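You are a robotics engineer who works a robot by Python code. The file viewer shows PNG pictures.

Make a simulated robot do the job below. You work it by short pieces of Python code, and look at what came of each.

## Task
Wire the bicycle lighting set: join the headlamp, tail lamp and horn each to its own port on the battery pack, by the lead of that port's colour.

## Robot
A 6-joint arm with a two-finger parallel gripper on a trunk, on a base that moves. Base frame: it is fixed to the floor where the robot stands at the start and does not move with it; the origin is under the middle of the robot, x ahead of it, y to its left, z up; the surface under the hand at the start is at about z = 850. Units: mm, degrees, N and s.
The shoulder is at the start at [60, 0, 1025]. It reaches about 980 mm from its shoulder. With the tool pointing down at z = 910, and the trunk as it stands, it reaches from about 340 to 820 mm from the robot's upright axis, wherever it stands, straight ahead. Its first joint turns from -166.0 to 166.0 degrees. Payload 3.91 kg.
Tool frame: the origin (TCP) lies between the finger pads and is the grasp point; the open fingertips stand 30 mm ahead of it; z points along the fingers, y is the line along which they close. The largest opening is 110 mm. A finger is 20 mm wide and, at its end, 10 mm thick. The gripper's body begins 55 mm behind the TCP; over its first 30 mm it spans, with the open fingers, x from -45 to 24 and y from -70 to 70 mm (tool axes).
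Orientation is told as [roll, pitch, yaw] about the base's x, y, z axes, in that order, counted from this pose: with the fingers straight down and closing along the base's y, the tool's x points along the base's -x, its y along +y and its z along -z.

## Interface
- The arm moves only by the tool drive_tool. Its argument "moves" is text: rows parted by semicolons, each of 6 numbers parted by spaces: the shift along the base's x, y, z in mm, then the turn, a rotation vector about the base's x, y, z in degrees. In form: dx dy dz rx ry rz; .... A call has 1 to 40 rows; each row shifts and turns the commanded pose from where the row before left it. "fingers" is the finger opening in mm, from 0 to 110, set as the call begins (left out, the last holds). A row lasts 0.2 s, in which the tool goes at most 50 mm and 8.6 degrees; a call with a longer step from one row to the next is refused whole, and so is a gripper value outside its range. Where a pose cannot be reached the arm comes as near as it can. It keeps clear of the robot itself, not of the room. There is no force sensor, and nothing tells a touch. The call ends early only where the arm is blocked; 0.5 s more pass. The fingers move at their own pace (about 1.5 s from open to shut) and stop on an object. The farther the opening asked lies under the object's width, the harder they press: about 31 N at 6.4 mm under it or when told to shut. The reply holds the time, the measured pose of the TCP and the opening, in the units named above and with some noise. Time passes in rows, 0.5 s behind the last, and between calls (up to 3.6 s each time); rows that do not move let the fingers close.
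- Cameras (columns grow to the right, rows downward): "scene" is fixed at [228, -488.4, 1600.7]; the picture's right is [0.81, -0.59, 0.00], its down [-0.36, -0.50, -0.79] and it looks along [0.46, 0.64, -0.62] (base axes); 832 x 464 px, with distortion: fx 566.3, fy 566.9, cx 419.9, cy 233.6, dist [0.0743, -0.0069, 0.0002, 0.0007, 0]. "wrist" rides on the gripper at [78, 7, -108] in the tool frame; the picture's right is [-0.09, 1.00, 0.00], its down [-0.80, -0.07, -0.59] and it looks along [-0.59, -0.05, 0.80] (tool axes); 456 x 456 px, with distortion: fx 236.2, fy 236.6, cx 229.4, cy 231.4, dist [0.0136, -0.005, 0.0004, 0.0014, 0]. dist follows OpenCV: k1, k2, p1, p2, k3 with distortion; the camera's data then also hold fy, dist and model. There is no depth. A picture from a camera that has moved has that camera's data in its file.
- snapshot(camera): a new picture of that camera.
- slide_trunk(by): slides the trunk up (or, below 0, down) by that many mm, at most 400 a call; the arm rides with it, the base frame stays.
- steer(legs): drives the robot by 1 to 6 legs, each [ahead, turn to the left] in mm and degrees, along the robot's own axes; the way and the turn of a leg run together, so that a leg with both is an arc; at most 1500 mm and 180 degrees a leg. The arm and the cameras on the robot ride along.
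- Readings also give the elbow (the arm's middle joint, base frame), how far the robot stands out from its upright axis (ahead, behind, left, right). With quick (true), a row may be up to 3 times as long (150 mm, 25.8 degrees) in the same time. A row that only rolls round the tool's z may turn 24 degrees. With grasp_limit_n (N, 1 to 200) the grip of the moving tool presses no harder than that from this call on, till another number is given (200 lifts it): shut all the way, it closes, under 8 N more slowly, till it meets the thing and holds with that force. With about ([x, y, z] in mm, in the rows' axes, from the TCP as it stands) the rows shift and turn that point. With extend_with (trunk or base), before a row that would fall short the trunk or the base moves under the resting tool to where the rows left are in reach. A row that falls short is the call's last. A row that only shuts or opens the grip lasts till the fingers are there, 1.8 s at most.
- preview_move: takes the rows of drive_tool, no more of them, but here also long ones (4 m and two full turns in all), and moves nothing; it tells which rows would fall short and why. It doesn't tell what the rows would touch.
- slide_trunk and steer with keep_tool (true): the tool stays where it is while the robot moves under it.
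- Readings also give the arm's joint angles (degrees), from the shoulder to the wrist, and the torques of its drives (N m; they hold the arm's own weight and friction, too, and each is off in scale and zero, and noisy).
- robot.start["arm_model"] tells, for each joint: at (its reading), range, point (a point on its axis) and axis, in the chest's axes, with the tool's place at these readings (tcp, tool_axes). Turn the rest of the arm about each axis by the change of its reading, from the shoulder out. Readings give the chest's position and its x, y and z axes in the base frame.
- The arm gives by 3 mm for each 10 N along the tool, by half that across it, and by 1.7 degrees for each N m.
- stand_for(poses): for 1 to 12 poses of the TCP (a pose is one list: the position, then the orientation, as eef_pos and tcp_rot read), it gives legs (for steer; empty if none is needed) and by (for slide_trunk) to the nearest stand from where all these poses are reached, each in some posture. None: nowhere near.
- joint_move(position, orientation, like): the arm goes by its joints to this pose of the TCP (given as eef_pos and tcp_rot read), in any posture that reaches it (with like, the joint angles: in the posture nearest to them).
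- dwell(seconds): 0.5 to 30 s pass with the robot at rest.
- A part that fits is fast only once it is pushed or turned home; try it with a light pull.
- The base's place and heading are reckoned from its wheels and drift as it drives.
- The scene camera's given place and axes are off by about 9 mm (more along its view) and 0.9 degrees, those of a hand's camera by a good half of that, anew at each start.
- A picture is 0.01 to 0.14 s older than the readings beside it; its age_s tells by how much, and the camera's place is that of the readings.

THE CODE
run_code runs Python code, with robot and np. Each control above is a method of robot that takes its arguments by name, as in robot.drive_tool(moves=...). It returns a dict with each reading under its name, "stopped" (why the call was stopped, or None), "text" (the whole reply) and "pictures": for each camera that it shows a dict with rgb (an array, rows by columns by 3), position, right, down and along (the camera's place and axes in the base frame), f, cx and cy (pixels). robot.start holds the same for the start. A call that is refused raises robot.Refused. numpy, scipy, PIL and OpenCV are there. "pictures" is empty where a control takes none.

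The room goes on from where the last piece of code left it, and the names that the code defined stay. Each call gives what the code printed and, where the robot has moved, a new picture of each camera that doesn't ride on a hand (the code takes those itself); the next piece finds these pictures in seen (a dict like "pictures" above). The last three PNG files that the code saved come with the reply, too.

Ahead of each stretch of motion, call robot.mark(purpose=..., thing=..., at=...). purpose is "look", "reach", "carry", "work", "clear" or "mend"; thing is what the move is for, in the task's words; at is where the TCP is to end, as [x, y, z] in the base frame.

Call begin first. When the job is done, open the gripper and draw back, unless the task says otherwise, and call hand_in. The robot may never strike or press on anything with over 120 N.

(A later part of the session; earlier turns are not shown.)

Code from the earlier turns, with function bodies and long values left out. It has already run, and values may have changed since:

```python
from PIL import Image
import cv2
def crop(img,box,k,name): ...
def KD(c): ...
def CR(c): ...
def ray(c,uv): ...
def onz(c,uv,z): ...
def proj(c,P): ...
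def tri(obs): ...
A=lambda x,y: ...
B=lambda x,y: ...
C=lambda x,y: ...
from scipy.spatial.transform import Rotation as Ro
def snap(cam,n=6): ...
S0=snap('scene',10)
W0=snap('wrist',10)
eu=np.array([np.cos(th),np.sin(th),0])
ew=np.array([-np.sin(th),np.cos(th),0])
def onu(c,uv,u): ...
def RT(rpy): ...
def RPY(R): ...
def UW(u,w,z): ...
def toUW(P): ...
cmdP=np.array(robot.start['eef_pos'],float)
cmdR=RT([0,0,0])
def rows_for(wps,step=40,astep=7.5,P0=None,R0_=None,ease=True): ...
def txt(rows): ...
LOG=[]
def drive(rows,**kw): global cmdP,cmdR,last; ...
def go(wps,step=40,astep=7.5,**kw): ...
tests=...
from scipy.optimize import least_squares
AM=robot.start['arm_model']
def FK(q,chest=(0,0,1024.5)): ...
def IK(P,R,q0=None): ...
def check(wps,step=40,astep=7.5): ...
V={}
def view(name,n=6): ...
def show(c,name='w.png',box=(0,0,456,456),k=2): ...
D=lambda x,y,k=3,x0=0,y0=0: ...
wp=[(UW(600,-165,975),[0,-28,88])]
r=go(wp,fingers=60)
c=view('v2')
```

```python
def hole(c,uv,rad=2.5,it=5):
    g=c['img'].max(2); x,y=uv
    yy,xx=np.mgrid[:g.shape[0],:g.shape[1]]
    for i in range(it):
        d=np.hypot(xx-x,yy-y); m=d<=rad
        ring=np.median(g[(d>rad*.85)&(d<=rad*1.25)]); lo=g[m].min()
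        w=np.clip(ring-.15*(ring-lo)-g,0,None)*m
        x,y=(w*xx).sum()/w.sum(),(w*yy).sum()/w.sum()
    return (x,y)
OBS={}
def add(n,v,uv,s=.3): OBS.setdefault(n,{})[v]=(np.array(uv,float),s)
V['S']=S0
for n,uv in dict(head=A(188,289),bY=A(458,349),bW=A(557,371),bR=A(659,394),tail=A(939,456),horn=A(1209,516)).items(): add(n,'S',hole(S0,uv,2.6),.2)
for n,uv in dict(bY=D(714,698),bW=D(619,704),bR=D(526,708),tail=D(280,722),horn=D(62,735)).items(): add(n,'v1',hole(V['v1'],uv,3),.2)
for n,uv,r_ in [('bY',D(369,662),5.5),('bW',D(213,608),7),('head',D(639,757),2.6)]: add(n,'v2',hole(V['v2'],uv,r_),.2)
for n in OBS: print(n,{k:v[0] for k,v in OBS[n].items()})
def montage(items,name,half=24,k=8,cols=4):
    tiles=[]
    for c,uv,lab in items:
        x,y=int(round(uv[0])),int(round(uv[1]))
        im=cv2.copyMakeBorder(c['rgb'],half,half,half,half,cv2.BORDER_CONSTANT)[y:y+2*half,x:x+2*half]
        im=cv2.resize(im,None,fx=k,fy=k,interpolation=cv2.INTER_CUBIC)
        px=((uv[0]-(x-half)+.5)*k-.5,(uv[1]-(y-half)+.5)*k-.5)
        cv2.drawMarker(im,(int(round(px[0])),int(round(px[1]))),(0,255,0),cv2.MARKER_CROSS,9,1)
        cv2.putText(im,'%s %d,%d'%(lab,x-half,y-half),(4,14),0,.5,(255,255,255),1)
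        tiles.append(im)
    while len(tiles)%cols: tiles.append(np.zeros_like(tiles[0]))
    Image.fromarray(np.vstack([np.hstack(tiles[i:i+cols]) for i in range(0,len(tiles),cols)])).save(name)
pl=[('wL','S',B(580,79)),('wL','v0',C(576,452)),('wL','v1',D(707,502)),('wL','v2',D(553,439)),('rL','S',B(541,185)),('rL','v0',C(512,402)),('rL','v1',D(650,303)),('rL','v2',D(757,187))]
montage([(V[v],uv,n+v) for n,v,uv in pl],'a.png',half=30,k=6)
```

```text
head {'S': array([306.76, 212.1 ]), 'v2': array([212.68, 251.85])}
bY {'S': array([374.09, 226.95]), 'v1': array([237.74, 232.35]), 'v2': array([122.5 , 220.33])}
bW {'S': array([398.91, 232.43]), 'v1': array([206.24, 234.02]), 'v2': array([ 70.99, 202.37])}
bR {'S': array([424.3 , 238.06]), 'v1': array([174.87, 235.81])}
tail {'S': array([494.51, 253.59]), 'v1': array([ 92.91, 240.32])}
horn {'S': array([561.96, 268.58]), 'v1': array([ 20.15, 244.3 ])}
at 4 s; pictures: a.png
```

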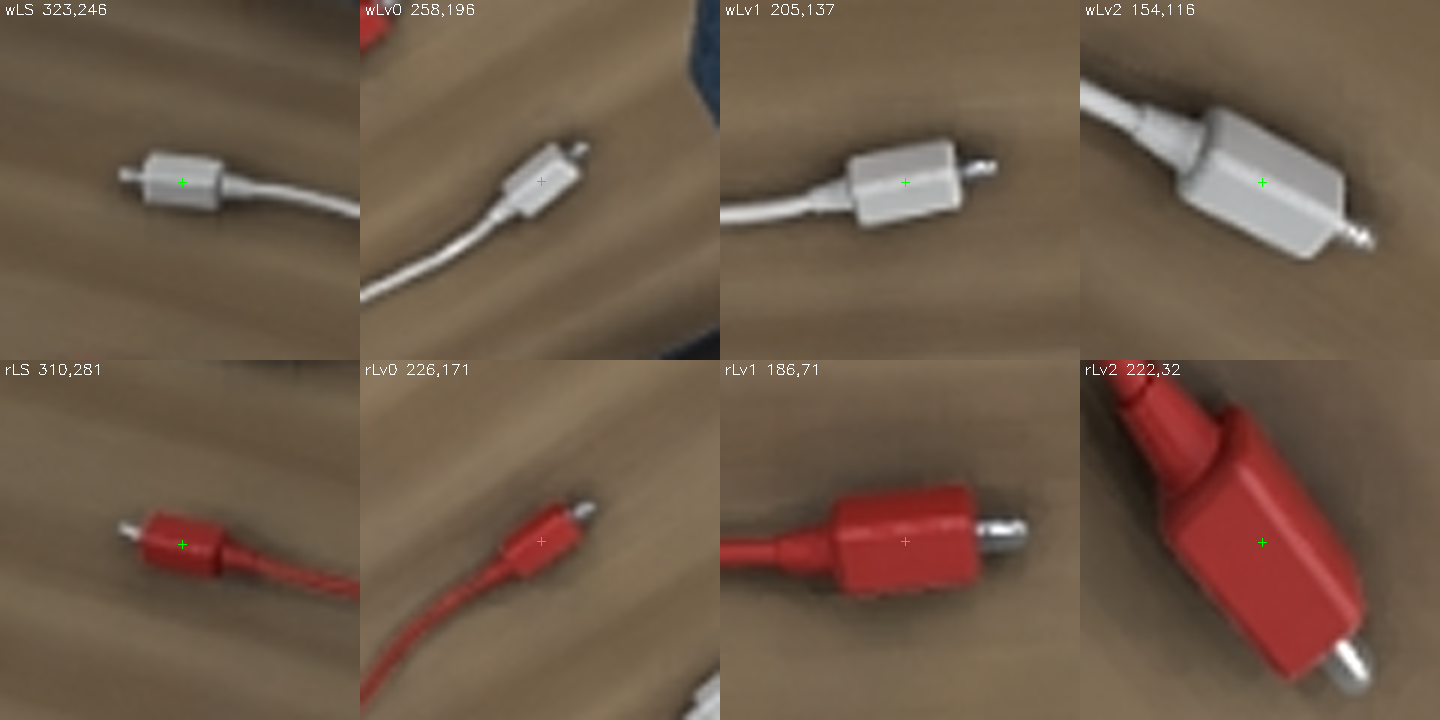

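```python
def M(tile,x,y,x0,y0,k=6,sz=360): 
    return (x0+(x-tile[0]*sz+.5)/k-.5,y0+(y-tile[1]*sz+.5)/k-.5)
add('wL','S',M((0,0),182,181,323,246),.4);add('wL','v0',M((1,0),541,181,258,196),.4);add('wL','v1',M((2,0),905,184,205,137),.4);add('wL','v2',M((3,0),1263,185,154,116),.7)
add('rL','S',M((0,1),182,545,310,281),.4);add('rL','v0',M((1,1),541,541,226,171),.4);add('rL','v1',M((2,1),905,541,186,71),.4);add('rL','v2',M((3,1),1263,545,222,32),1.2)
add('wLt','S',M((0,0),123,175,323,246),.5);add('wLt','v0',M((1,0),583,148,258,196),.5);add('wLt','v1',M((2,0),991,166,205,137),.5);add('wLt','v2',M((3,0),1366,237,154,116),.7)
add('rLt','S',M((0,1),125,529,310,281),.5);add('rLt','v0',M((1,1),589,509,226,171),.5);add('rLt','v1',M((2,1),1018,533,186,71),.5);add('rLt','v2',M((3,1),1354,676,222,32),.9)
add('yL','S',B(110,227),.4);add('yL','v0',C(671,128),.5)
add('sc1','S',A(78,313),.4);add('sc1','v0',C(834,408),.5);add('sc1','v1',D(1097,629),.5);add('sc1','v2',D(712,733),.7)
add('sc2','S',A(128,258),.4);add('sc2','v0',C(849,444),.5)
add('head','v0',C(775,465),.6)
Rc0=np.array([RT([0,0,0]).T@W0[k] for k in('right','down','along')]).T
u_,_,vt=np.linalg.svd(Rc0);Rc0=u_@vt; tc0=np.array([78,7,-108.])
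TOOLOBS=[]  # (point in tool frame, uv, sigma)
def toolpose(v):
    c=V[v];P=(np.array(c['rd']['eef_pos'])+c['cmd'][0])/2 if not c.get('contact') else np.array(c['rd']['eef_pos'],float)
    R=CR(c)@Rc0.T
    return P,R
def mk(c,pos,R):
    d={k:c[k] for k in('f','fy','cx','cy','dist','rgb','img') if k in c}; d.update(position=pos,right=R[:,0],down=R[:,1],along=R[:,2]); return d
def fproj(c,pos,R,P):
    Q=(P-pos)@R; x,y=Q[...,0]/Q[...,2],Q[...,1]/Q[...,2]; k1,k2,p1,p2,k3=c['dist']; r2=x*x+y*y; s=1+k1*r2+k2*r2*r2
    return np.stack([c['f']*(x*s+2*p1*x*y+p2*(r2+2*x*x))+c['cx'],c['fy']*(y*s+p1*(r2+2*y*y)+2*p2*x*y)+c['cy']],-1)
rv=lambda x:Ro.from_rotvec(x,degrees=True).as_matrix()
PORTS=['head','bY','bW','bR','tail','horn']
def BA(verbose=True,sp=.5,sr=.12):
    global HE,PT,CAM,SC,TP
    vs=sorted({v for n in OBS for v in OBS[n] if v!='S'}); ns=[n for n in OBS if len(OBS[n])>=2]
    tp={v:toolpose(v) for v in vs}; RS=CR(S0)
    x0=np.r_[np.zeros(12+6*len(vs)),np.concatenate([tri([(V[v],o[0]) for v,o in OBS[n].items()])[0] for n in ns])]
    def cams(x):
        tc=tc0+x[:3];Rc=rv(x[3:6])@Rc0; cs={'S':(S0['position']+x[6:9],rv(x[9:12])@RS)}
        for i,v in enumerate(vs):
            e=x[12+6*i:18+6*i];P=tp[v][0]+e[:3];R=rv(e[3:])@tp[v][1]; cs[v]=(P+R@tc,R@Rc)
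        return tc,Rc,cs
    def f(x,rep=False):
        tc,Rc,cs=cams(x); pts=x[12+6*len(vs):].reshape(-1,3)
        r=[x[:3]/4,x[3:6]/.5,x[6:9]/9,x[9:12]/.9,(x[12:12+6*len(vs)].reshape(-1,6)/[sp,sp,sp,sr,sr,sr]).ravel()]
        for n,P in zip(ns,pts):
            es={}
            for v,(uv,s) in OBS[n].items():
                e=fproj(V[v],*cs[v],P)-uv; r.append(e/s); es[v]=np.round(e,1).tolist()
            if rep: print(n,P,toUW(P),es)
        for P,uv,s in TOOLOBS:
            e=fproj(W0,tc,Rc,np.array(P,float))-uv; r.append(e/s)
            if rep: print('tool',P,e)
        pp=np.array([P for n,P in zip(ns,pts) if n in PORTS])
        r.append((pp[:,2]-pp[:,2].mean())/.3)
        q=pp[:,:2]-pp[:,:2].mean(0); a=q@eu[:2]; b=q@ew[:2]; r.append((a-b*(a@b)/(b@b))/.4)
        return np.concatenate(r)
    s=least_squares(f,x0,loss='soft_l1',f_scale=2); x=s.x
    tc,Rc,cs=cams(x); HE=(tc,Rc); PT=dict(zip(ns,x[12+6*len(vs):].reshape(-1,3))); CAM={v:mk(V[v],*cs[v]) for v in cs}; SC=cs['S']
    sd=np.sqrt(np.diag(np.linalg.inv(s.jac.T@s.jac)))
    print('cost',round(s.cost,1),'n',len(s.fun)-len(x),'HE',x[:6],'+-',sd[:6],'\nscene',x[6:12])
    if verbose:
        f(x,True)
        for i,v in enumerate(vs): print(v,x[12+6*i:18+6*i])
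        print('sd pts',{n:np.round(e,1).tolist() for n,e in zip(ns,sd[12+6*len(vs):].reshape(-1,3))})
BA()
tcam=mk(W0,*HE)
for op,pts in [(110,[((10,-55,30),D(457,589)),((10,55,30),D(948,551)),((-10,-55,30),D(476,655)),((-10,55,30),D(940,617))]),(60,[((10,-30,30),D(563,579)),((10,30,30),D(837,558)),((-10,-30,30),D(576,645)),((-10,30,30),D(833,625))])]:
    for P,uv in pts: print(P,proj(tcam,P)-uv,onz(tcam,uv,30))
crop(V['v2']['rgb'],(140,170,340,280),7,'a.png')
```

```text
cost 8.7 n 51 HE [ 7.21 -1.35 -3.46 -0.39  0.02  0.04] +- [2.47 1.55 3.25 0.14 0.19 0.3 ] 
scene [ 7.53 -5.75  0.45  0.11 -0.58 -0.77]
head [639.77 440.11 892.86] [776.52   1.69 892.86] {'S': [0.0, -0.0], 'v2': [0.1, 0.1], 'v0': [-0.8, 0.3]}
bY [726.55 310.45 892.95] [ 774.88 -154.32  892.95] {'S': [0.0, 0.1], 'v1': [0.1, 0.1], 'v2': [-0.1, -0.0]}
bW [757.26 264.74 892.94] [ 774.4  -209.38  892.94] {'S': [0.0, 0.0], 'v1': [0.1, 0.1], 'v2': [-0.0, -0.0]}
bR [787.97 219.   892.95] [ 773.89 -264.48  892.95] {'S': [0.1, 0.0], 'v1': [0.1, 0.0]}
tail [868.82  98.64 892.95] [ 772.6  -409.47  892.95] {'S': [0.0, -0.0], 'v1': [-0.0, -0.0]}
horn [941.17  -9.12 892.89] [ 771.42 -539.25  892.89] {'S': [-0.0, -0.1], 'v1': [-0.0, -0.0]}
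wL [634.76 249.24 850.69] [ 664.56 -152.97  850.69] {'S': [0.1, 0.1], 'v0': [0.1, 0.1], 'v1': [-0.1, -0.1], 'v2': [0.1, 0.2]}
rL [564.56 179.94 850.99] [ 567.49 -170.49  850.99] {'S': [0.1, 0.0], 'v0': [0.1, 0.0], 'v1': [-0.1, -0.1], 'v2': [-0.0, 0.8]}
wLt [620.51 263.81 850.58] [ 661.03 -132.89  850.58] {'S': [-0.1, 0.0], 'v0': [0.2, -0.3], 'v1': [-0.3, -0.0], 'v2': [-0.1, 0.2]}
rLt [553.26 196.66 851.28] [ 567.61 -150.31  851.28] {'S': [-0.4, -0.1], 'v0': [0.3, -0.2], 'v1': [-0.4, 0.0], 'v2': [-0.2, -0.0]}
yL [345.4  301.69 851.24] [455.44  53.79 851.24] {'S': [0.1, -0.0], 'v0': [0.0, -0.1]}
sc1 [602.81 510.35 852.63] [785.71  80.53 852.63] {'S': [-0.3, -0.2], 'v0': [-0.1, 0.3], 'v1': [-0.0, -0.2], 'v2': [-0.1, -0.3]}
sc2 [651.13 544.76 850.74] [845.03  81.62 850.74] {'S': [0.0, -0.1], 'v0': [-0.1, -0.2]}
v0 [ 0.04  0.08 -0.09  0.01  0.02 -0.06]
v1 [-0.2  -0.1   0.01 -0.02 -0.01  0.09]
v2 [ 0.14  0.04  0.08  0.03  0.02 -0.02]
sd pts {'head': [1.6, 2.2, 4.3], 'bY': [1.7, 1.8, 4.3], 'bW': [1.9, 1.8, 4.3], 'bR': [2.1, 2.0, 4.3], 'tail': [2.7, 2.7, 4.3], 'horn': [3.4, 3.4, 4.4], 'wL': [1.5, 1.5, 4.6], 'rL': [1.4, 1.2, 4.6], 'wLt': [1.4, 1.6, 4.6], 'rLt': [1.3, 1.2, 4.6], 'yL': [1.8, 2.2, 5.2], 'sc1': [1.8, 2.9, 4.7], 'sc2': [3.0, 4.6, 5.7]}
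(10, -55, 30) [-2.48  7.09] [ 15.13 -51.79  30.  ]
(10, 55, 30) [-2.62  6.19] [14.31 56.15 30.  ]
(-10, -55, 30) [-0.91  8.93] [ -2.43 -52.26  30.  ]
(-10, 55, 30) [-3.39  9.8 ] [-2.13 56.42 30.  ]
(10, -30, 30) [-1.65  7.45] [ 15.41 -27.8   30.  ]
(10, 30, 30) [-3.9   7.06] [14.89 32.39 30.  ]
(-10, -30, 30) [-0.52  9.65] [ -1.86 -28.1   30.  ]
(-10, 30, 30) [-3.27  9.89] [-1.98 32.07 30.  ]
at 4 s; pictures: a.png
```

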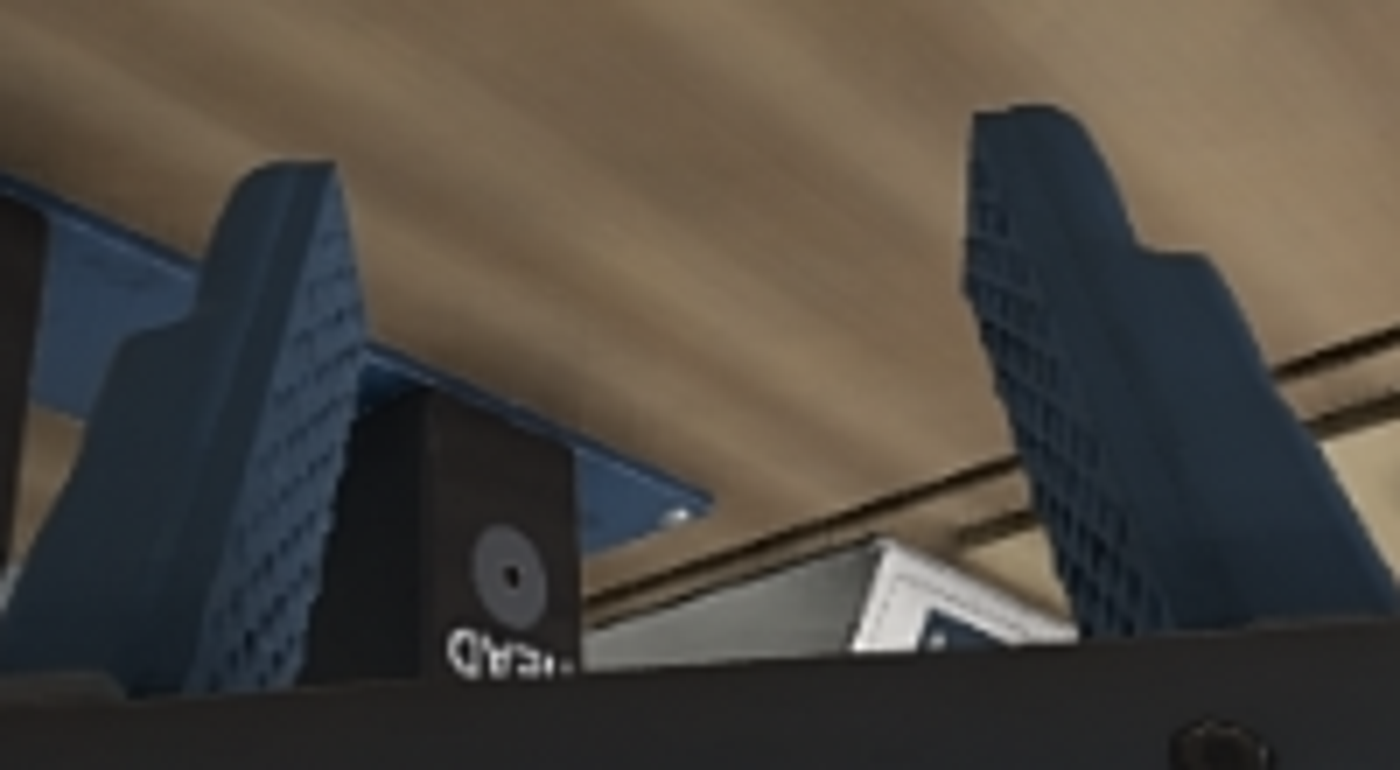

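```python
def bright(c,g=.6):
    d=dict(c); d['rgb']=(255*(np.clip(c['img'],0,255)/255)**g).astype(np.uint8); return d
it=[(bright(V['v1']),D(462,620),'v1L'),(bright(V['v1']),D(945,585),'v1R'),(bright(V['v0']),D(462,620),'v0L'),(bright(V['v0']),D(945,585),'v0R'),(bright(V['v2']),D(565,612),'v2L'),(bright(V['v2']),D(838,590),'v2R')]
montage(it,'a.png',half=20,k=12,cols=3)
```

```text
at 4 s; pictures: a.png
```

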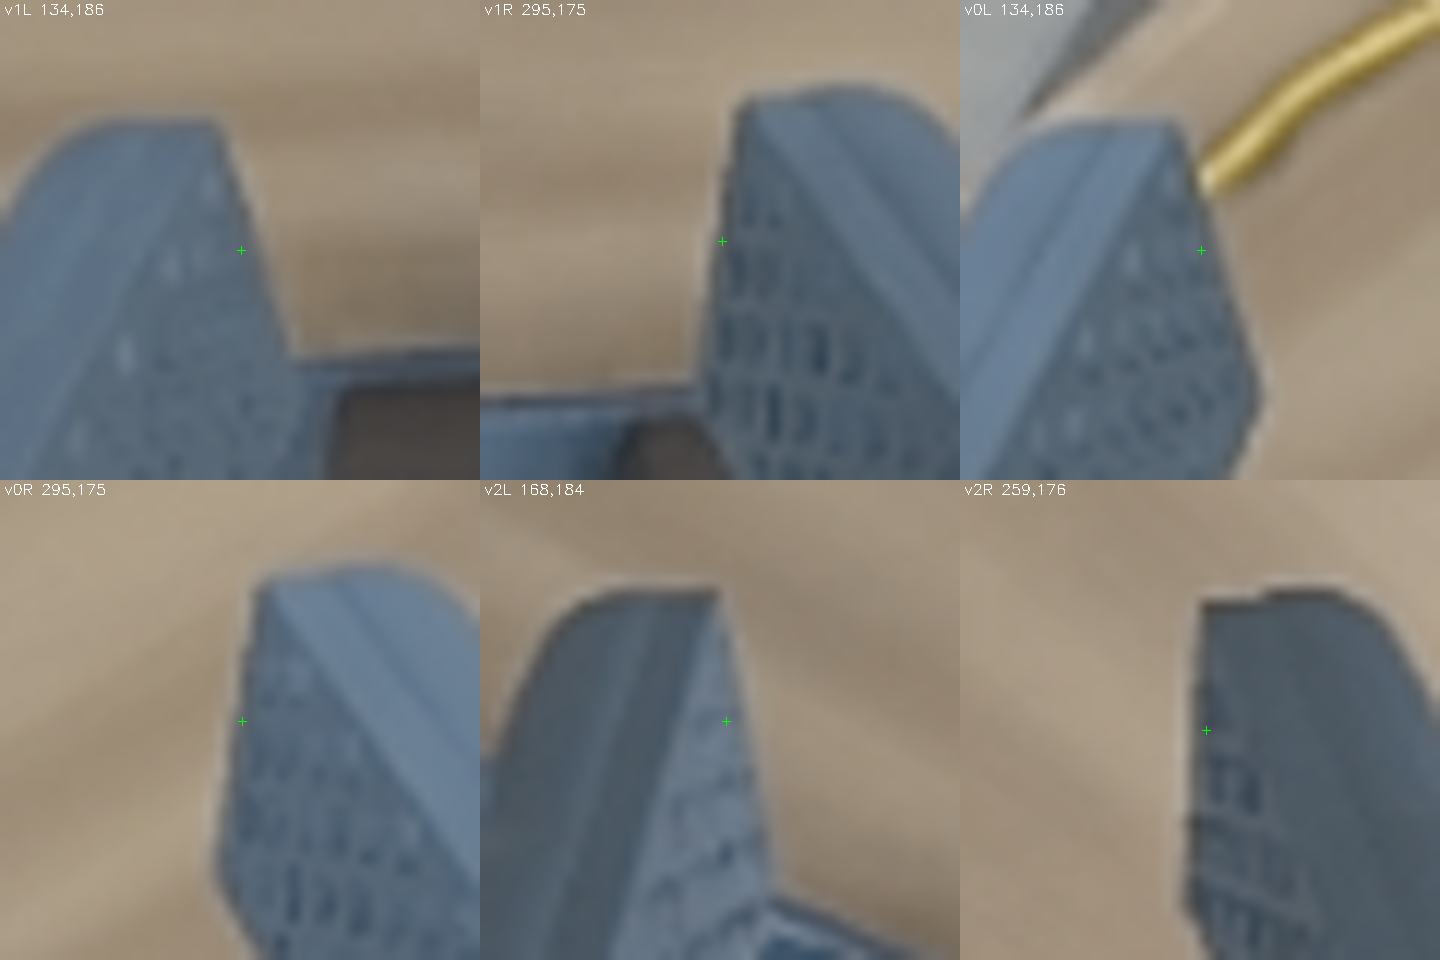

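```python
m=lambda t,x,y,x0,y0:M(t,x,y,x0,y0,12,480)
FT=[(1,-1,110,m((2,0),1179,120,134,186)),(-1,-1,110,m((2,0),1266,398,134,186)),(1,1,110,m((0,1),257,581,295,175)),(-1,1,110,m((0,1),214,872,295,175)),
(1,-1,60,m((1,1),722,589,168,184)),(-1,-1,60,m((1,1),777,890,168,184)),(1,1,60,m((2,1),1200,601,259,176)),(-1,1,60,m((2,1),1181,905,259,176))]
for a,z in [(9,29.5),(10,30),(9,30),(8.5,29)]:
    TOOLOBS[:]=[((sx*a,sy*op/2,z),np.array(uv),.7) for sx,sy,op,uv in FT]
    BA(False); tcam=mk(W0,*HE)
    print(a,z,PT['wL'],PT['bW'],[np.round(proj(tcam,P)-uv,1).tolist() for P,uv,s in TOOLOBS])
tcam=mk(W0,tc0,Rc0)
for sx,sy,op,uv in FT: print(onz(tcam,uv,30))
```

```text
cost 20.3 n 67 HE [ 2.86 -4.51 -6.01 -0.56 -0.04 -0.42] +- [0.52 0.59 0.59 0.13 0.16 0.2 ] 
scene [16.08 -1.95 -1.33  0.16 -0.73 -0.35]
9 29.5 [636.07 249.48 857.49] [757.44 266.22 899.13] [[-0.1, 0.7], [-0.5, -0.3], [0.0, 0.5], [0.1, -0.1], [0.5, 0.8], [0.5, -1.8], [-0.9, 0.8], [-0.4, -1.2]]
cost 17.7 n 67 HE [ 3.4  -4.47 -5.81 -0.55 -0.09 -0.41] +- [0.52 0.59 0.6  0.13 0.16 0.2 ] 
scene [15.46 -2.85 -1.39  0.17 -0.74 -0.36]
10 30 [636.14 249.45 857.07] [757.57 266.12 898.84] [[-0.2, -0.3], [0.2, 1.1], [-0.0, -0.6], [-0.4, 1.3], [0.4, -0.2], [0.9, -0.4], [-1.0, -0.2], [-0.5, 0.2]]
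cost 20.7 n 67 HE [ 2.9  -4.54 -5.55 -0.56 -0.05 -0.43] +- [0.52 0.59 0.59 0.13 0.16 0.2 ] 
scene [16.35 -1.72 -1.76  0.15 -0.73 -0.34]
9 30 [636.06 249.56 857.17] [757.42 266.37 898.76] [[-0.1, 0.7], [-0.4, -0.3], [-0.0, 0.5], [0.0, -0.1], [0.5, 0.8], [0.5, -1.8], [-0.9, 0.8], [-0.4, -1.2]]
cost 28.6 n 67 HE [ 2.67 -4.5  -6.39 -0.56 -0.02 -0.41] +- [0.55 0.6  0.61 0.13 0.16 0.22] 
scene [16.07 -1.81 -1.04  0.15 -0.72 -0.36]
8.5 29 [636.05 249.43 857.84] [757.41 266.14 899.47] [[0.0, 1.3], [-0.7, -0.9], [-0.0, 1.1], [0.2, -0.8], [0.5, 1.4], [0.3, -2.4], [-0.9, 1.4], [-0.3, -1.9]]
[  9.69 -50.13  30.  ]
[ -8.46 -50.21  30.  ]
[ 9.23 55.41 30.  ]
[-8.44 55.3  30.  ]
[  9.72 -26.34  30.  ]
[ -9.67 -26.89  30.  ]
[ 9.49 32.09 30.  ]
[-9.32 31.69 30.  ]
at 4 s; pictures: none, as the robot has not moved
```

```python
TOOLOBS[:]=[((sx*9.7,sy*op/2,30),np.array(uv),.7) for sx,sy,op,uv in FT]
BA(False)
from scipy.ndimage import map_coordinates,gaussian_filter
from scipy.spatial import ConvexHull
def cmap(c,col):
    I=c['img'];R,G,Bl=I[...,0],I[...,1],I[...,2]
    return {'r':R-1.2*G,'w':Bl-.65*R,'y':.78*G-Bl}[col]
def P2(c,P): return fproj(c,np.array(c['position']),CR(c),np.array(P,float))
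sph=np.array([[np.cos(a)*np.cos(b),np.cos(a)*np.sin(b),np.sin(a)] for a in np.radians([0,22,45,68,90]) for b in np.radians([0,22,45,68,90])])
def bodypts(L,W,H,r=1.5):
    return np.concatenate([(np.array([L/2-r,W/2-r,H/2-r])+r*sph)*[a,b,c_] for a in(1,-1) for b in(1,-1) for c_ in(1,-1)])
def ring(x,r): 
    a=np.linspace(0,2*np.pi,24,endpoint=False); return np.c_[np.full(24,x),r*np.cos(a),r*np.sin(a)]
DIM=dict(L=26,W=16,H=15,pin=11,pr=2.7,bl=13,br0=5,br1=3.5)
def parts(d): return [bodypts(d['L'],d['W'],d['H']),np.r_[ring(d['L']/2,d['pr']),ring(d['L']/2+d['pin']-1.5,d['pr']),ring(d['L']/2+d['pin'],d['pr']*.55)],np.r_[ring(-d['L']/2,d['br0']),ring(-d['L']/2-d['bl'],d['br1'])]]
def PR(yaw,pitch=0,roll=0): return Ro.from_euler('xyz',[roll,pitch,yaw],degrees=True).as_matrix()
def hull(c,P,R,pts):
    q=P2(c,P+pts@R.T); return q[ConvexHull(q).vertices]
def sdist(h,pts):
    e=np.roll(h,-1,0)-h; n=np.c_[e[:,1],-e[:,0]]; n/=np.linalg.norm(n,axis=1)[:,None]+1e-12
    return ((pts[:,None,:]-h[None])*n[None]).sum(2).max(1)
def edges(c,col,P,R,d,rng=3,occl=()):
    ps=parts(d);h=hull(c,P,R,ps[0]);f=gaussian_filter(cmap(c,col),.5);out=[]
    e=np.roll(h,-1,0)-h;ln=np.linalg.norm(e,axis=1);s=np.r_[0,np.cumsum(ln)]
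    others=[hull(c,P,R,p) for p in ps[1:]]+list(occl)
    for t in np.arange(0,s[-1],1.):
        i=np.searchsorted(s,t,'right')-1;p=h[i]+e[i]*(t-s[i])/ln[i];n=np.array([e[i,1],-e[i,0]])/ln[i]
        if any(sdist(o,(p+n)[None])[0]<1.5 for o in others): continue
        a=np.arange(-rng,rng+.01,.1);q=p+a[:,None]*n;v=map_coordinates(f,[q[:,1],q[:,0]],order=3,mode='nearest',prefilter=False);g=-np.gradient(v);j=g.argmax()
        if 0<j<len(a)-1 and g[j]>.6: out.append(q[j])
    return np.array(out).reshape(-1,2)
def overlay(c,P,R,d=None,half=36,k=8,extra=None,ctr=None):
    d=d or DIM; uv=P2(c,P) if ctr is None else ctr;x,y=int(round(uv[0])),int(round(uv[1]))
    im=cv2.copyMakeBorder(c['rgb'],half,half,half,half,cv2.BORDER_CONSTANT)[y:y+2*half,x:x+2*half]
    im=cv2.resize(im,None,fx=k,fy=k,interpolation=cv2.INTER_CUBIC);T=lambda q:np.round(((q-[x-half,y-half]+.5)*k-.5)*8).astype(np.int32)
    for p in parts(d): cv2.polylines(im,[T(hull(c,P,R,p))],True,(0,255,0),1,cv2.LINE_AA,3)
    for q in (extra if extra is not None else []): cv2.circle(im,tuple(int(a) for a in T(np.array(q))),16,(0,255,255),-1,cv2.LINE_AA,3)
    cv2.putText(im,'%d,%d'%(x-half,y-half),(4,14),0,.5,(255,255,255),1)
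    return im
def sheet(tiles,name,cols=3):
    tiles=list(tiles)
    while len(tiles)%cols: tiles.append(np.zeros_like(tiles[0]))
    Image.fromarray(np.vstack([np.hstack(tiles[i:i+cols]) for i in range(0,len(tiles),cols)])).save(name)
def yawof(a,b): return np.degrees(np.arctan2(b[1]-a[1],b[0]-a[0]))
x=np.r_[26,16,15,PT['rL'],yawof(PT['rL'],PT['rLt']),PT['wL'],yawof(PT['wL'],PT['wLt'])]
sets=[('r',3,'v1'),('r',3,'v2'),('r',3,'v0'),('r',3,'S'),('w',7,'v1'),('w',7,'v2'),('w',7,'v0'),('w',7,'S')]
for it in range(3):
    d=dict(DIM,L=x[0],W=x[1],H=x[2])
    E=[edges(CAM[v],col,x[i:i+3],PR(x[i+3]),d,rng=3 if it==0 else 2) for col,i,v in sets]
    def f(x): return np.concatenate([sdist(hull(CAM[v],x[i:i+3],PR(x[i+3]),bodypts(*x[:3])),e) for (col,i,v),e in zip(sets,E)])
    s=least_squares(f,x,loss='soft_l1',f_scale=.3);x=s.x;print(x,np.std(s.fun))
d=dict(DIM,L=x[0],W=x[1],H=x[2])
sheet([overlay(CAM[v],x[i:i+3],PR(x[i+3]),d,half=36,k=6) for col,i,v in sets if v!='v0'],'a.png')
for n in PORTS: print(n,PT[n])
```

```text
cost 16.3 n 67 HE [ 3.23 -4.5  -5.72 -0.55 -0.08 -0.42] +- [0.51 0.59 0.59 0.13 0.16 0.2 ] 
scene [15.75 -2.48 -1.51  0.17 -0.74 -0.35]
[ 24.82  12.34  11.7  567.28 180.65 856.69 125.95 635.93 249.05 857.49 134.2 ] 0.2641996849248981
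[ 24.34  12.21  11.75 567.35 180.93 856.33 126.28 635.8  248.94 857.69 134.45] 0.22638665135865627
[ 24.38  12.19  11.74 567.34 180.94 856.35 126.25 635.74 248.71 857.92 134.36] 0.21920501756906882
head [639.73 438.97 898.74]
bY [726.73 311.23 898.83]
bW [757.52 266.21 898.82]
bR [788.44 221.04 898.85]
tail [869.61 102.39 898.83]
horn [942.29  -3.82 898.75]
at 4 s; pictures: a.png
```

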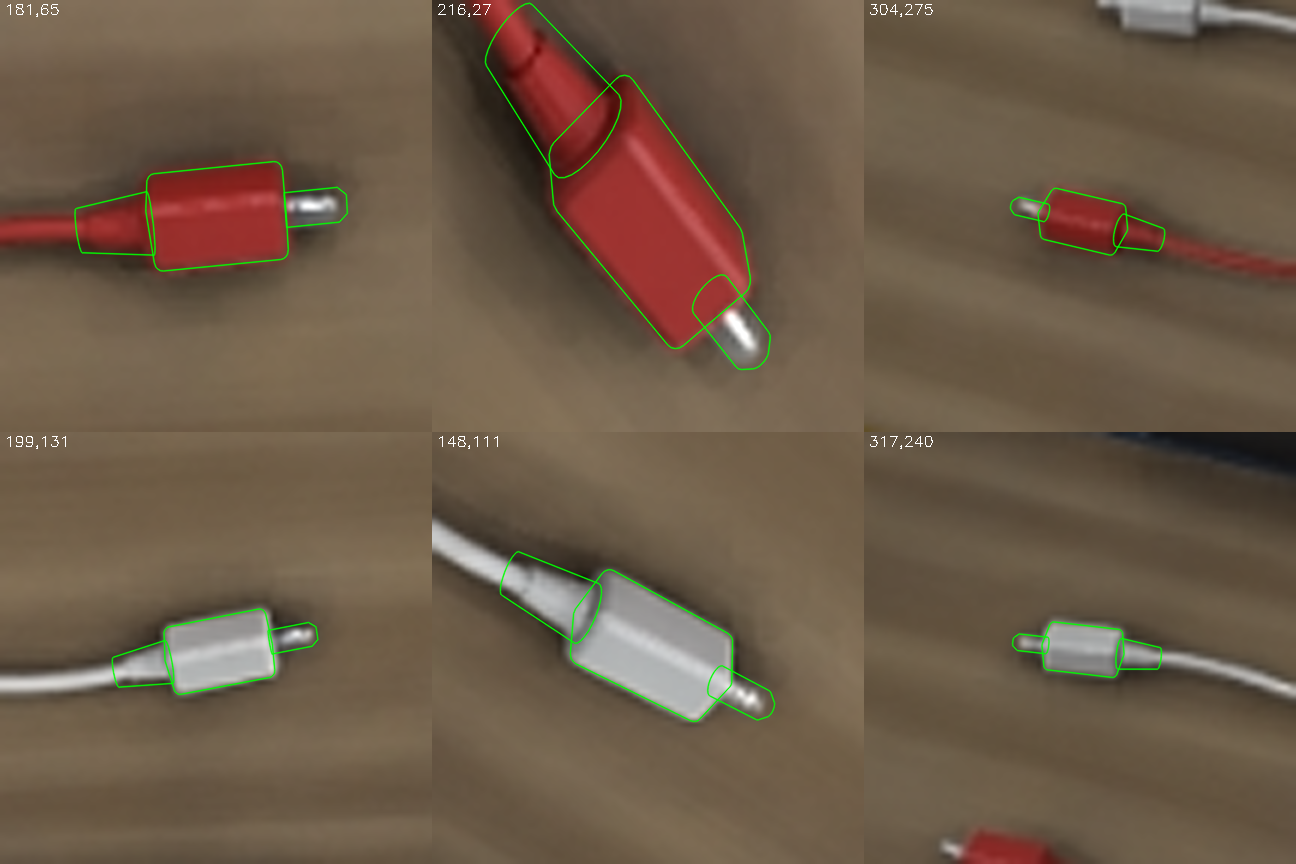

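```python
DIM.update(L=24.3,W=12.1,H=12,pin=10,pr=2.4,bl=12,br0=4,br1=2.8)
TILT=27
def tcp_for(tip,yaw,tilt=None):
    rpy=[0,-(TILT if tilt is None else tilt),yaw]; return np.array(tip,float)-30*RT(rpy)[:,2],rpy
def camnow(v):
    P,R=toolpose(v); return mk(V[v],P+R@HE[0],R@HE[1])
def fitplug(cams,col,P,yaw,fixz=None,occl=(),its=3,rng0=3):
    x=np.r_[P,yaw]
    for it in range(its):
        E=[edges(c,col,x[:3],PR(x[3]),DIM,rng=rng0 if it==0 else 2,occl=occl) for c in cams]
        bp=bodypts(DIM['L'],DIM['W'],DIM['H'])
        def f(x): return np.concatenate([sdist(hull(c,x[:3],PR(x[3]),bp),e) for c,e in zip(cams,E) if len(e)]+([[(x[2]-fixz)*100]] if fixz else []))
        s=least_squares(f,x,loss='soft_l1',f_scale=.3);x=s.x
    print('plug',x,'rms',np.std(s.fun).round(2),'n',len(s.fun)); return x,E
P,rpy=tcp_for([635.9,249,855.7+32],134.3)
wp=[(P,rpy)];check(wp)
r=go(wp,fingers=36)
c=view('v3');c3=camnow('v3')
x,E=fitplug([c3],'w',[635.9,249,856.5],134.3,fixz=856.5)
x2,_=fitplug([c3,CAM['v2'],CAM['v1']],'w',x[:3],x[3])
sheet([overlay(c3,x[:3],PR(x[3]),extra=E[0],half=45)],'a.png',1); show(c,k=3,box=(0,0,456,300))
```

```text
rows 7 min q6 50.1 max step [0.79 3.85 0.   5.83 2.33 4.29 5.06] end [ -14.88   50.7    -0.     69.22   24.11   75.46 -128.75] err 0.0
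t 5.6 stopped None pos [645.8, 238.7, 913.6] rot [0.1, -27.2, 134.4] open 36.3 | cmd [645.41 239.25 914.43] [  0.  -27.  134.3] 
  q [-14.9, 50.8, 0.0, 69.1, 24.0, 75.7, -128.7] tq [0.5, -25.28, 0.93, -7.38, 0.45, 0.28, 0.13] chest [0.5, -0.6, 1024.6]
v3 cam in tool [  73.83    6.55 -107.87] [-0.59 -0.05  0.81] [-0.09  1.    0.  ]
plug [638.02 248.66 856.5  134.49] rms 0.26 n 71
plug [636.74 250.02 856.07 134.55] rms 0.37 n 172
at 6 s; pictures: scene, a.png, w.png
```

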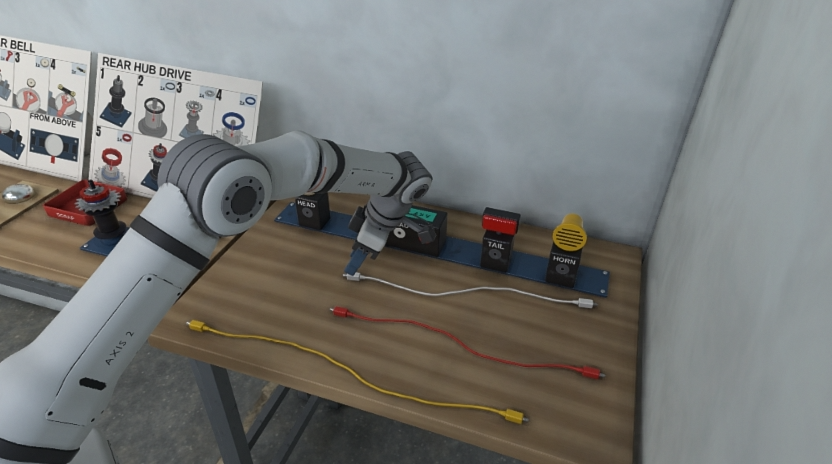

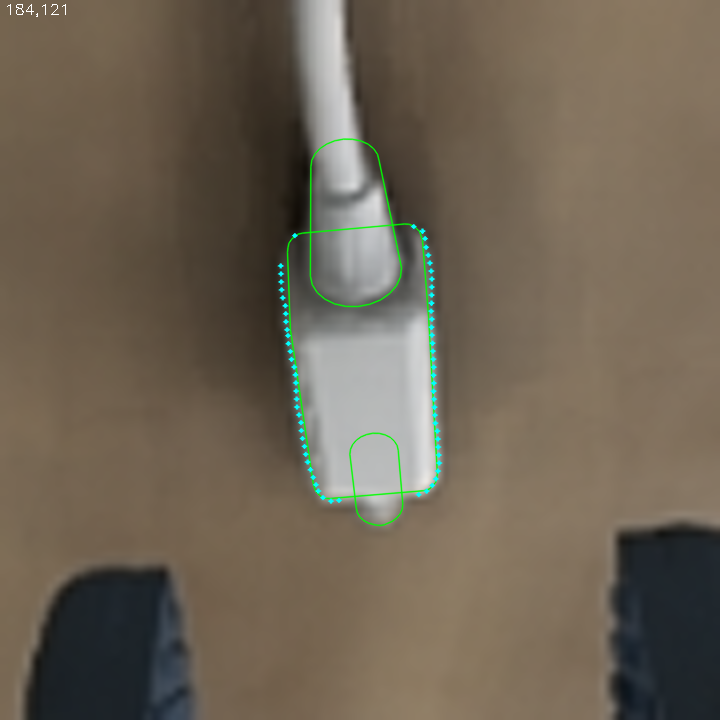

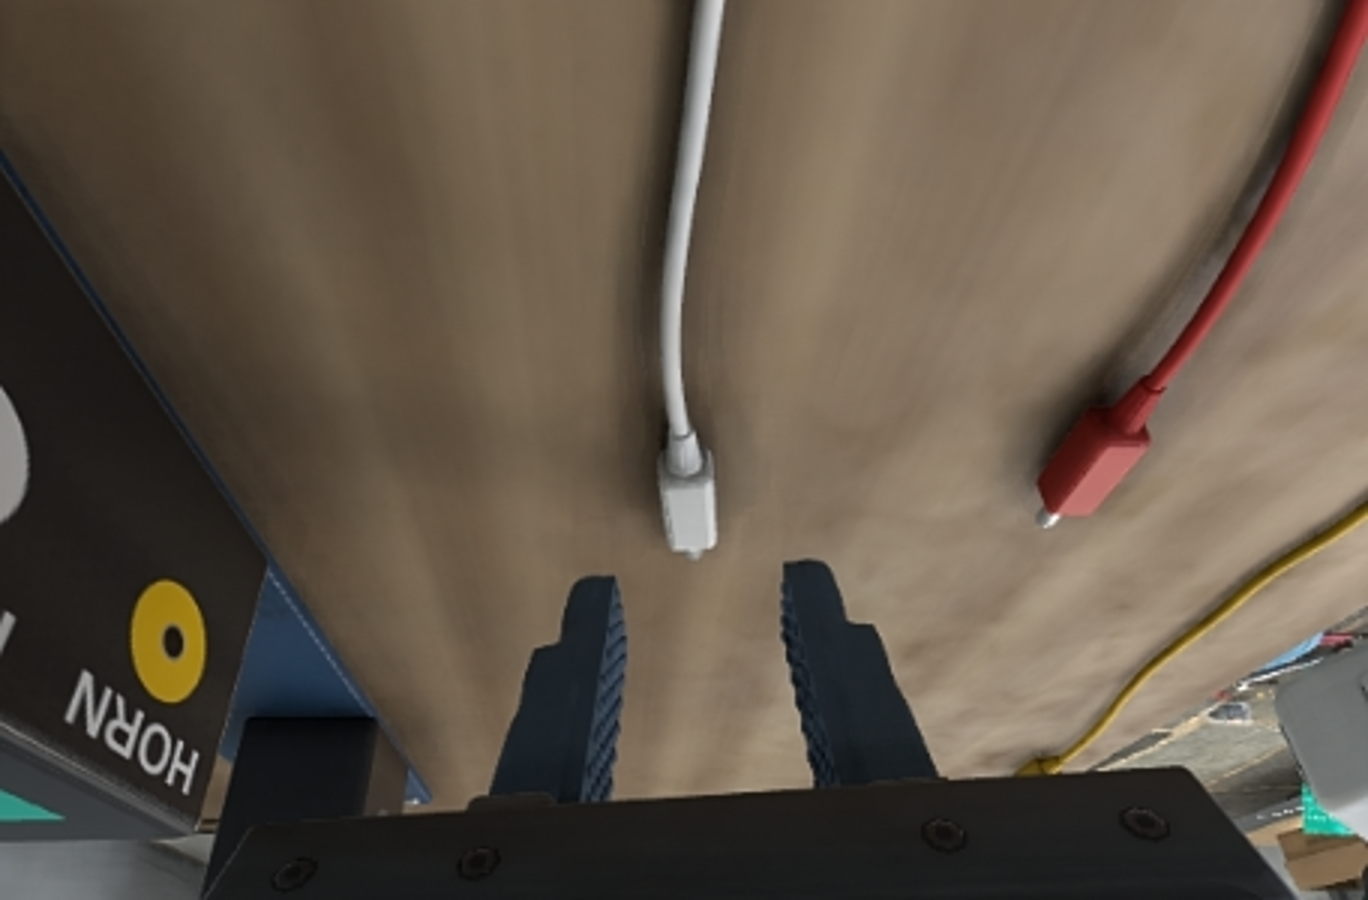

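```python
DIM.update(W=12.5,H=12.2,L=24.5,bl=9)
def addplug(n,col,v,P,yaw,s=.25):
    c=CAM[v] if v in CAM else camnow(v)
    x,E=fitplug([c],col,P,yaw,fixz=856.3,its=4); add(n,v,P2(c,x[:3]),s); return overlay(c,x[:3],PR(x[3]),extra=E[0],k=5)
tl=[]
for v in('S','v0','v1','v2','v3'):
    tl.append(addplug('wL','w',v,[637,248.8,856.3],134.4)); tl.append(addplug('rL','r',v,[567.3,180.9,856.3],126.2,.25 if v!='v2' else .5))
sheet(tl,'a.png',4)
add('bY','v3',hole(V['v3'],D(174,640),7),.4)
add('head','v0',C(775,465),1.5)
BA()
def srcs():
    for v in V:
        if v=='S' or v not in CAM: continue
        c=V[v];Rt=CR(CAM[v])@HE[1].T;Pt=CAM[v]['position']-Rt@HE[0];Rg=CR(c)@Rc0.T
        q=lambda R:Ro.from_matrix(R@Rt.T).as_rotvec(degrees=True)
        print(v,'cmd',c['cmd'][0]-Pt,q(c['cmd'][1]),'rd',c['rd']['eef_pos']-Pt,q(RT(c['rd']['tcp_rot'])),'cam',c['position']-Rg@tc0-Pt,q(Rg))
srcs()
```

```text
plug [636.84 250.58 856.3  134.62] rms 0.11 n 30
plug [567.87 180.79 856.3  125.04] rms 0.15 n 33
plug [635.98 248.83 856.3  134.54] rms 0.08 n 26
plug [566.84 179.98 856.3  126.97] rms 0.13 n 29
plug [636.41 249.88 856.3  134.  ] rms 0.15 n 43
plug [567.46 180.72 856.3  126.75] rms 0.21 n 59
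plug [636.42 250.2  856.3  134.6 ] rms 0.22 n 65
plug [567.31 181.1  856.3  125.72] rms 0.17 n 94
plug [637.97 248.78 856.3  134.55] rms 0.26 n 71
plug [568.93 180.33 856.3  126.73] rms 0.17 n 92
cost 17.7 n 73 HE [ 3.32 -4.59 -5.76 -0.55 -0.1  -0.48] +- [0.46 0.53 0.54 0.12 0.13 0.18] 
scene [11.37 -2.33 -1.97  0.13 -0.94 -0.46]
head [639.76 438.16 898.65] [775.43   0.09 898.65] {'S': [0.1, 0.1], 'v2': [0.1, 0.1], 'v0': [-1.8, 0.3]}
bY [726.84 310.87 898.78] [ 775.36 -154.14  898.78] {'S': [0.0, 0.0], 'v1': [0.1, 0.0], 'v2': [-0.0, 0.0], 'v3': [0.0, -0.1]}
bW [757.72 265.89 898.75] [ 775.42 -208.7   898.75] {'S': [0.0, 0.0], 'v1': [0.1, 0.1], 'v2': [-0.0, -0.0]}
bR [788.64 220.78 898.76] [ 775.45 -263.39  898.76] {'S': [0.1, 0.0], 'v1': [0.1, -0.0]}
tail [870.06 102.07 898.74] [ 775.57 -407.34  898.74] {'S': [0.0, -0.0], 'v1': [0.0, -0.0]}
horn [943.01  -4.31 898.66] [ 775.66 -536.33  898.66] {'S': [-0.0, -0.1], 'v1': [-0.1, -0.0]}
wL [636.93 250.03 855.54] [ 666.79 -153.54  855.54] {'S': [0.1, 0.2], 'v0': [0.2, 0.1], 'v1': [0.0, -0.0], 'v2': [-0.1, -0.2], 'v3': [-0.0, 0.2]}
rL [567.69 180.68 855.7 ] [ 570.49 -171.64  855.7 ] {'S': [-0.0, -0.0], 'v0': [0.1, 0.1], 'v1': [0.0, -0.0], 'v2': [-0.0, -0.1], 'v3': [0.0, -0.0]}
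wLt [622.59 264.43 855.75] [ 663.1  -133.56  855.75] {'S': [-0.0, -0.1], 'v0': [0.1, -0.4], 'v1': [-0.2, -0.0], 'v2': [-0.1, 0.2]}
rLt [556.27 196.97 856.28] [ 570.27 -151.75  856.28] {'S': [-0.2, -0.2], 'v0': [0.2, -0.3], 'v1': [-0.2, 0.0], 'v2': [-0.0, -0.1]}
yL [348.64 299.71 855.38] [456.99  50.32 855.38] {'S': [0.0, -0.0], 'v0': [0.0, -0.0]}
sc1 [603.47 510.95 857.01] [786.6   80.65 857.01] {'S': [-0.6, -0.3], 'v0': [-0.3, 0.3], 'v1': [-0.1, -0.2], 'v2': [-0.4, -0.4]}
sc2 [653.34 548.69 852.58] [849.08  83.62 852.58] {'S': [0.1, -0.2], 'v0': [-0.1, -0.3]}
tool (9.7, -55.0, 30) [-0.08 -0.07]
tool (-9.7, -55.0, 30) [0.03 0.56]
tool (9.7, 55.0, 30) [-0.01 -0.18]
tool (-9.7, 55.0, 30) [-0.25  0.93]
tool (9.7, -30.0, 30) [0.47 0.06]
tool (-9.7, -30.0, 30) [ 0.81 -0.91]
tool (9.7, 30.0, 30) [-0.89  0.15]
tool (-9.7, 30.0, 30) [-0.46 -0.22]
v0 [ 0.09  0.32 -0.06  0.04 -0.01  0.03]
v1 [-0.36  0.22 -0.03  0.01  0.03  0.05]
v2 [ 0.38 -0.99 -0.18 -0.03 -0.04 -0.05]
v3 [-0.15  0.19  0.28  0.01  0.04 -0.  ]
sd pts {'head': [0.8, 1.3, 0.8], 'bY': [0.6, 1.0, 0.7], 'bW': [0.7, 1.0, 0.8], 'bR': [0.9, 1.1, 0.8], 'tail': [1.3, 1.3, 0.8], 'horn': [1.8, 1.5, 0.8], 'wL': [0.4, 0.6, 0.7], 'rL': [0.5, 0.4, 0.7], 'wLt': [0.9, 1.2, 1.5], 'rLt': [0.7, 0.8, 1.3], 'yL': [0.8, 1.7, 2.6], 'sc1': [1.4, 2.3, 1.9], 'sc2': [2.8, 4.3, 3.9]}
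v0 cmd [-0.09 -0.32  0.06] [-0.04  0.01 -0.03] rd [-0.09 -0.32  0.06] [-0.04  0.01 -0.03] cam [-2.39  0.28  1.16] [-0.04  0.01 -0.03]
v1 cmd [ 0.35 -0.17 -0.07] [ 0.21 -0.03  0.19] rd [ 0.36 -0.26  0.13] [0.02 0.08 0.05] cam [-1.63  1.39  1.88] [-0.01 -0.03 -0.05]
v2 cmd [0.16 0.7  0.43] [0.08 0.12 0.05] rd [-0.93  1.27 -0.07] [-0.02 -0.06  0.16] cam [-1.58  1.87  1.3 ] [0.03 0.04 0.05]
v3 cmd [-0.05  0.08  0.14] [ 0.14 -0.16 -0.12] rd [ 0.34 -0.47 -0.69] [0.22 0.05 0.03] cam [-1.85  2.33  0.61] [-0.01 -0.04  0.  ]
at 6 s; pictures: a.png
```

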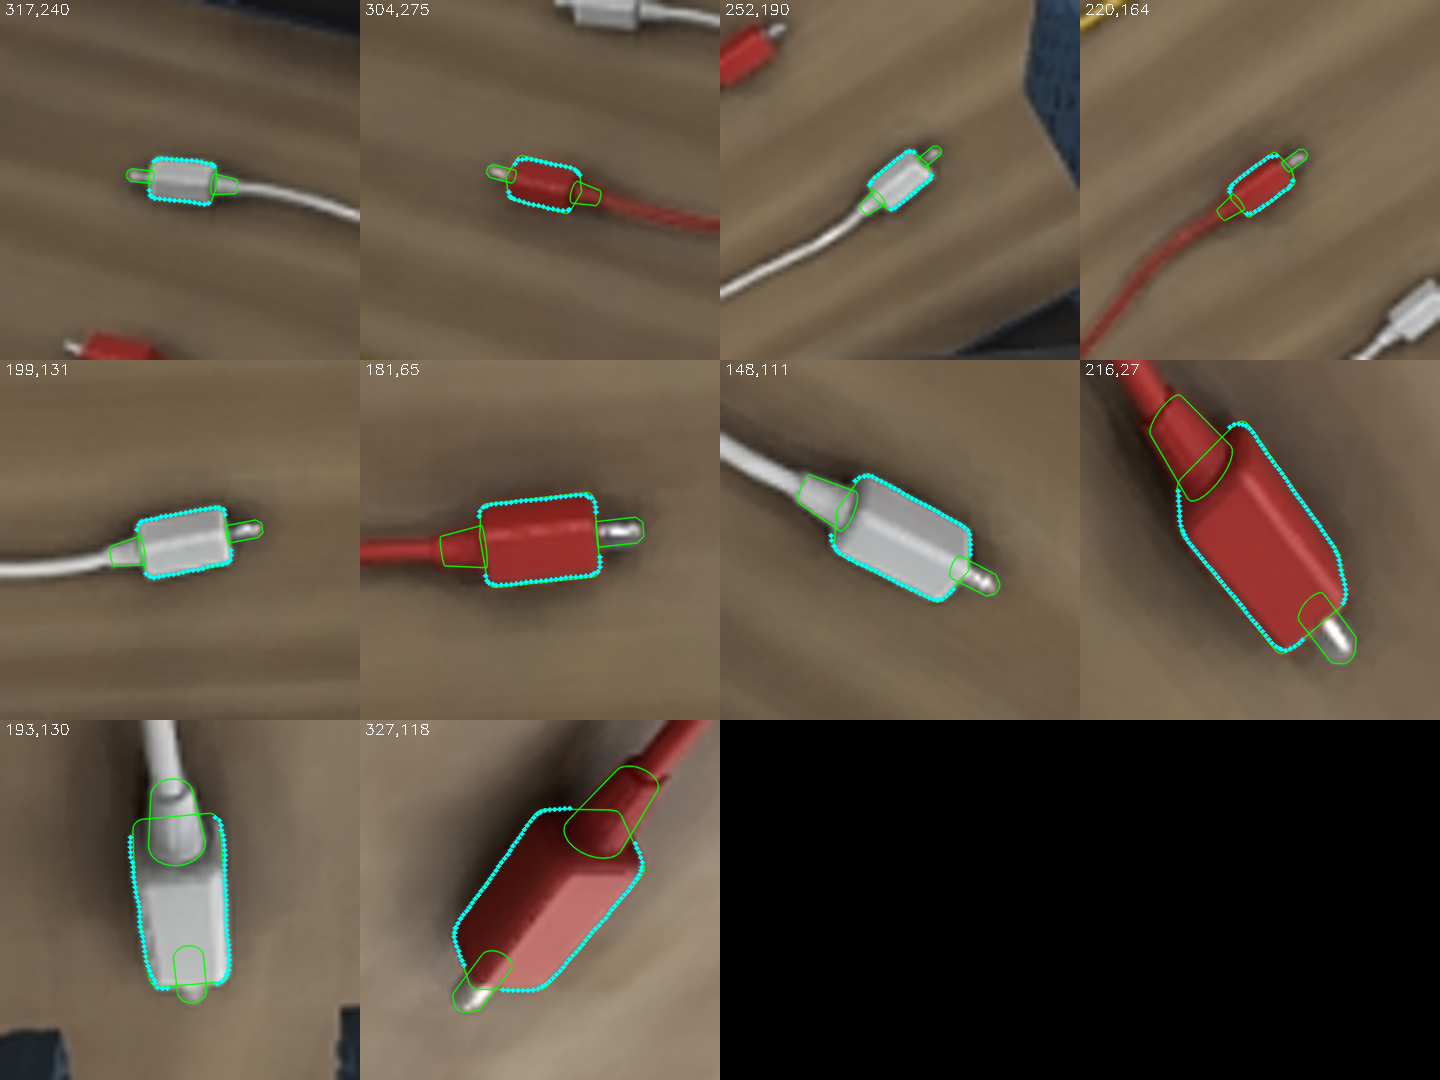

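```python
P,rpy=tcp_for([637.0,249.9,855.6],134.4)
robot.mark(purpose='reach',thing='white lead, left plug',at=list(map(float,P)))
r=go([(P,rpy)],step=10,fingers=26)
c=view('v4');c4=camnow('v4')
t1=overlay(c4,PT['wL'],PR(134.4),half=45)
r=drive(np.zeros((1,6)),fingers=0)
c=view('v5');c5=camnow('v5')
sheet([t1,overlay(c5,PT['wL'],PR(134.4),half=45)],'a.png',2)
```

```text
t 6.7 stopped None pos [646.1, 241.0, 882.6] rot [0.1, -27.2, 134.4] open 26.1 | cmd [646.53 240.17 882.33] [ -0.  -27.  134.4] 
  q [-14.9, 53.3, 0.0, 69.6, 24.4, 73.0, -130.0] tq [0.69, -26.37, 0.91, -6.99, 0.48, 0.26, 0.09] chest [0.4, -0.7, 1024.5]
v4 cam in tool [  75.67    8.23 -108.36] [-0.59 -0.05  0.8 ] [-0.09  1.   -0.  ]
t 7.5 stopped None pos [646.2, 241.0, 882.5] rot [0.1, -27.2, 134.4] open 11.8 | cmd [646.53 240.17 882.33] [ -0.  -27.  134.4] 
  q [-14.9, 53.3, 0.0, 69.5, 24.4, 73.0, -130.0] tq [0.41, -25.75, 0.86, -6.89, 0.37, 0.32, 0.11] chest [0.3, -0.6, 1024.5]
v5 cam in tool [  75.73    8.16 -108.39] [-0.59 -0.05  0.8 ] [-0.09  1.   -0.  ]
at 8 s; pictures: scene, a.png
```

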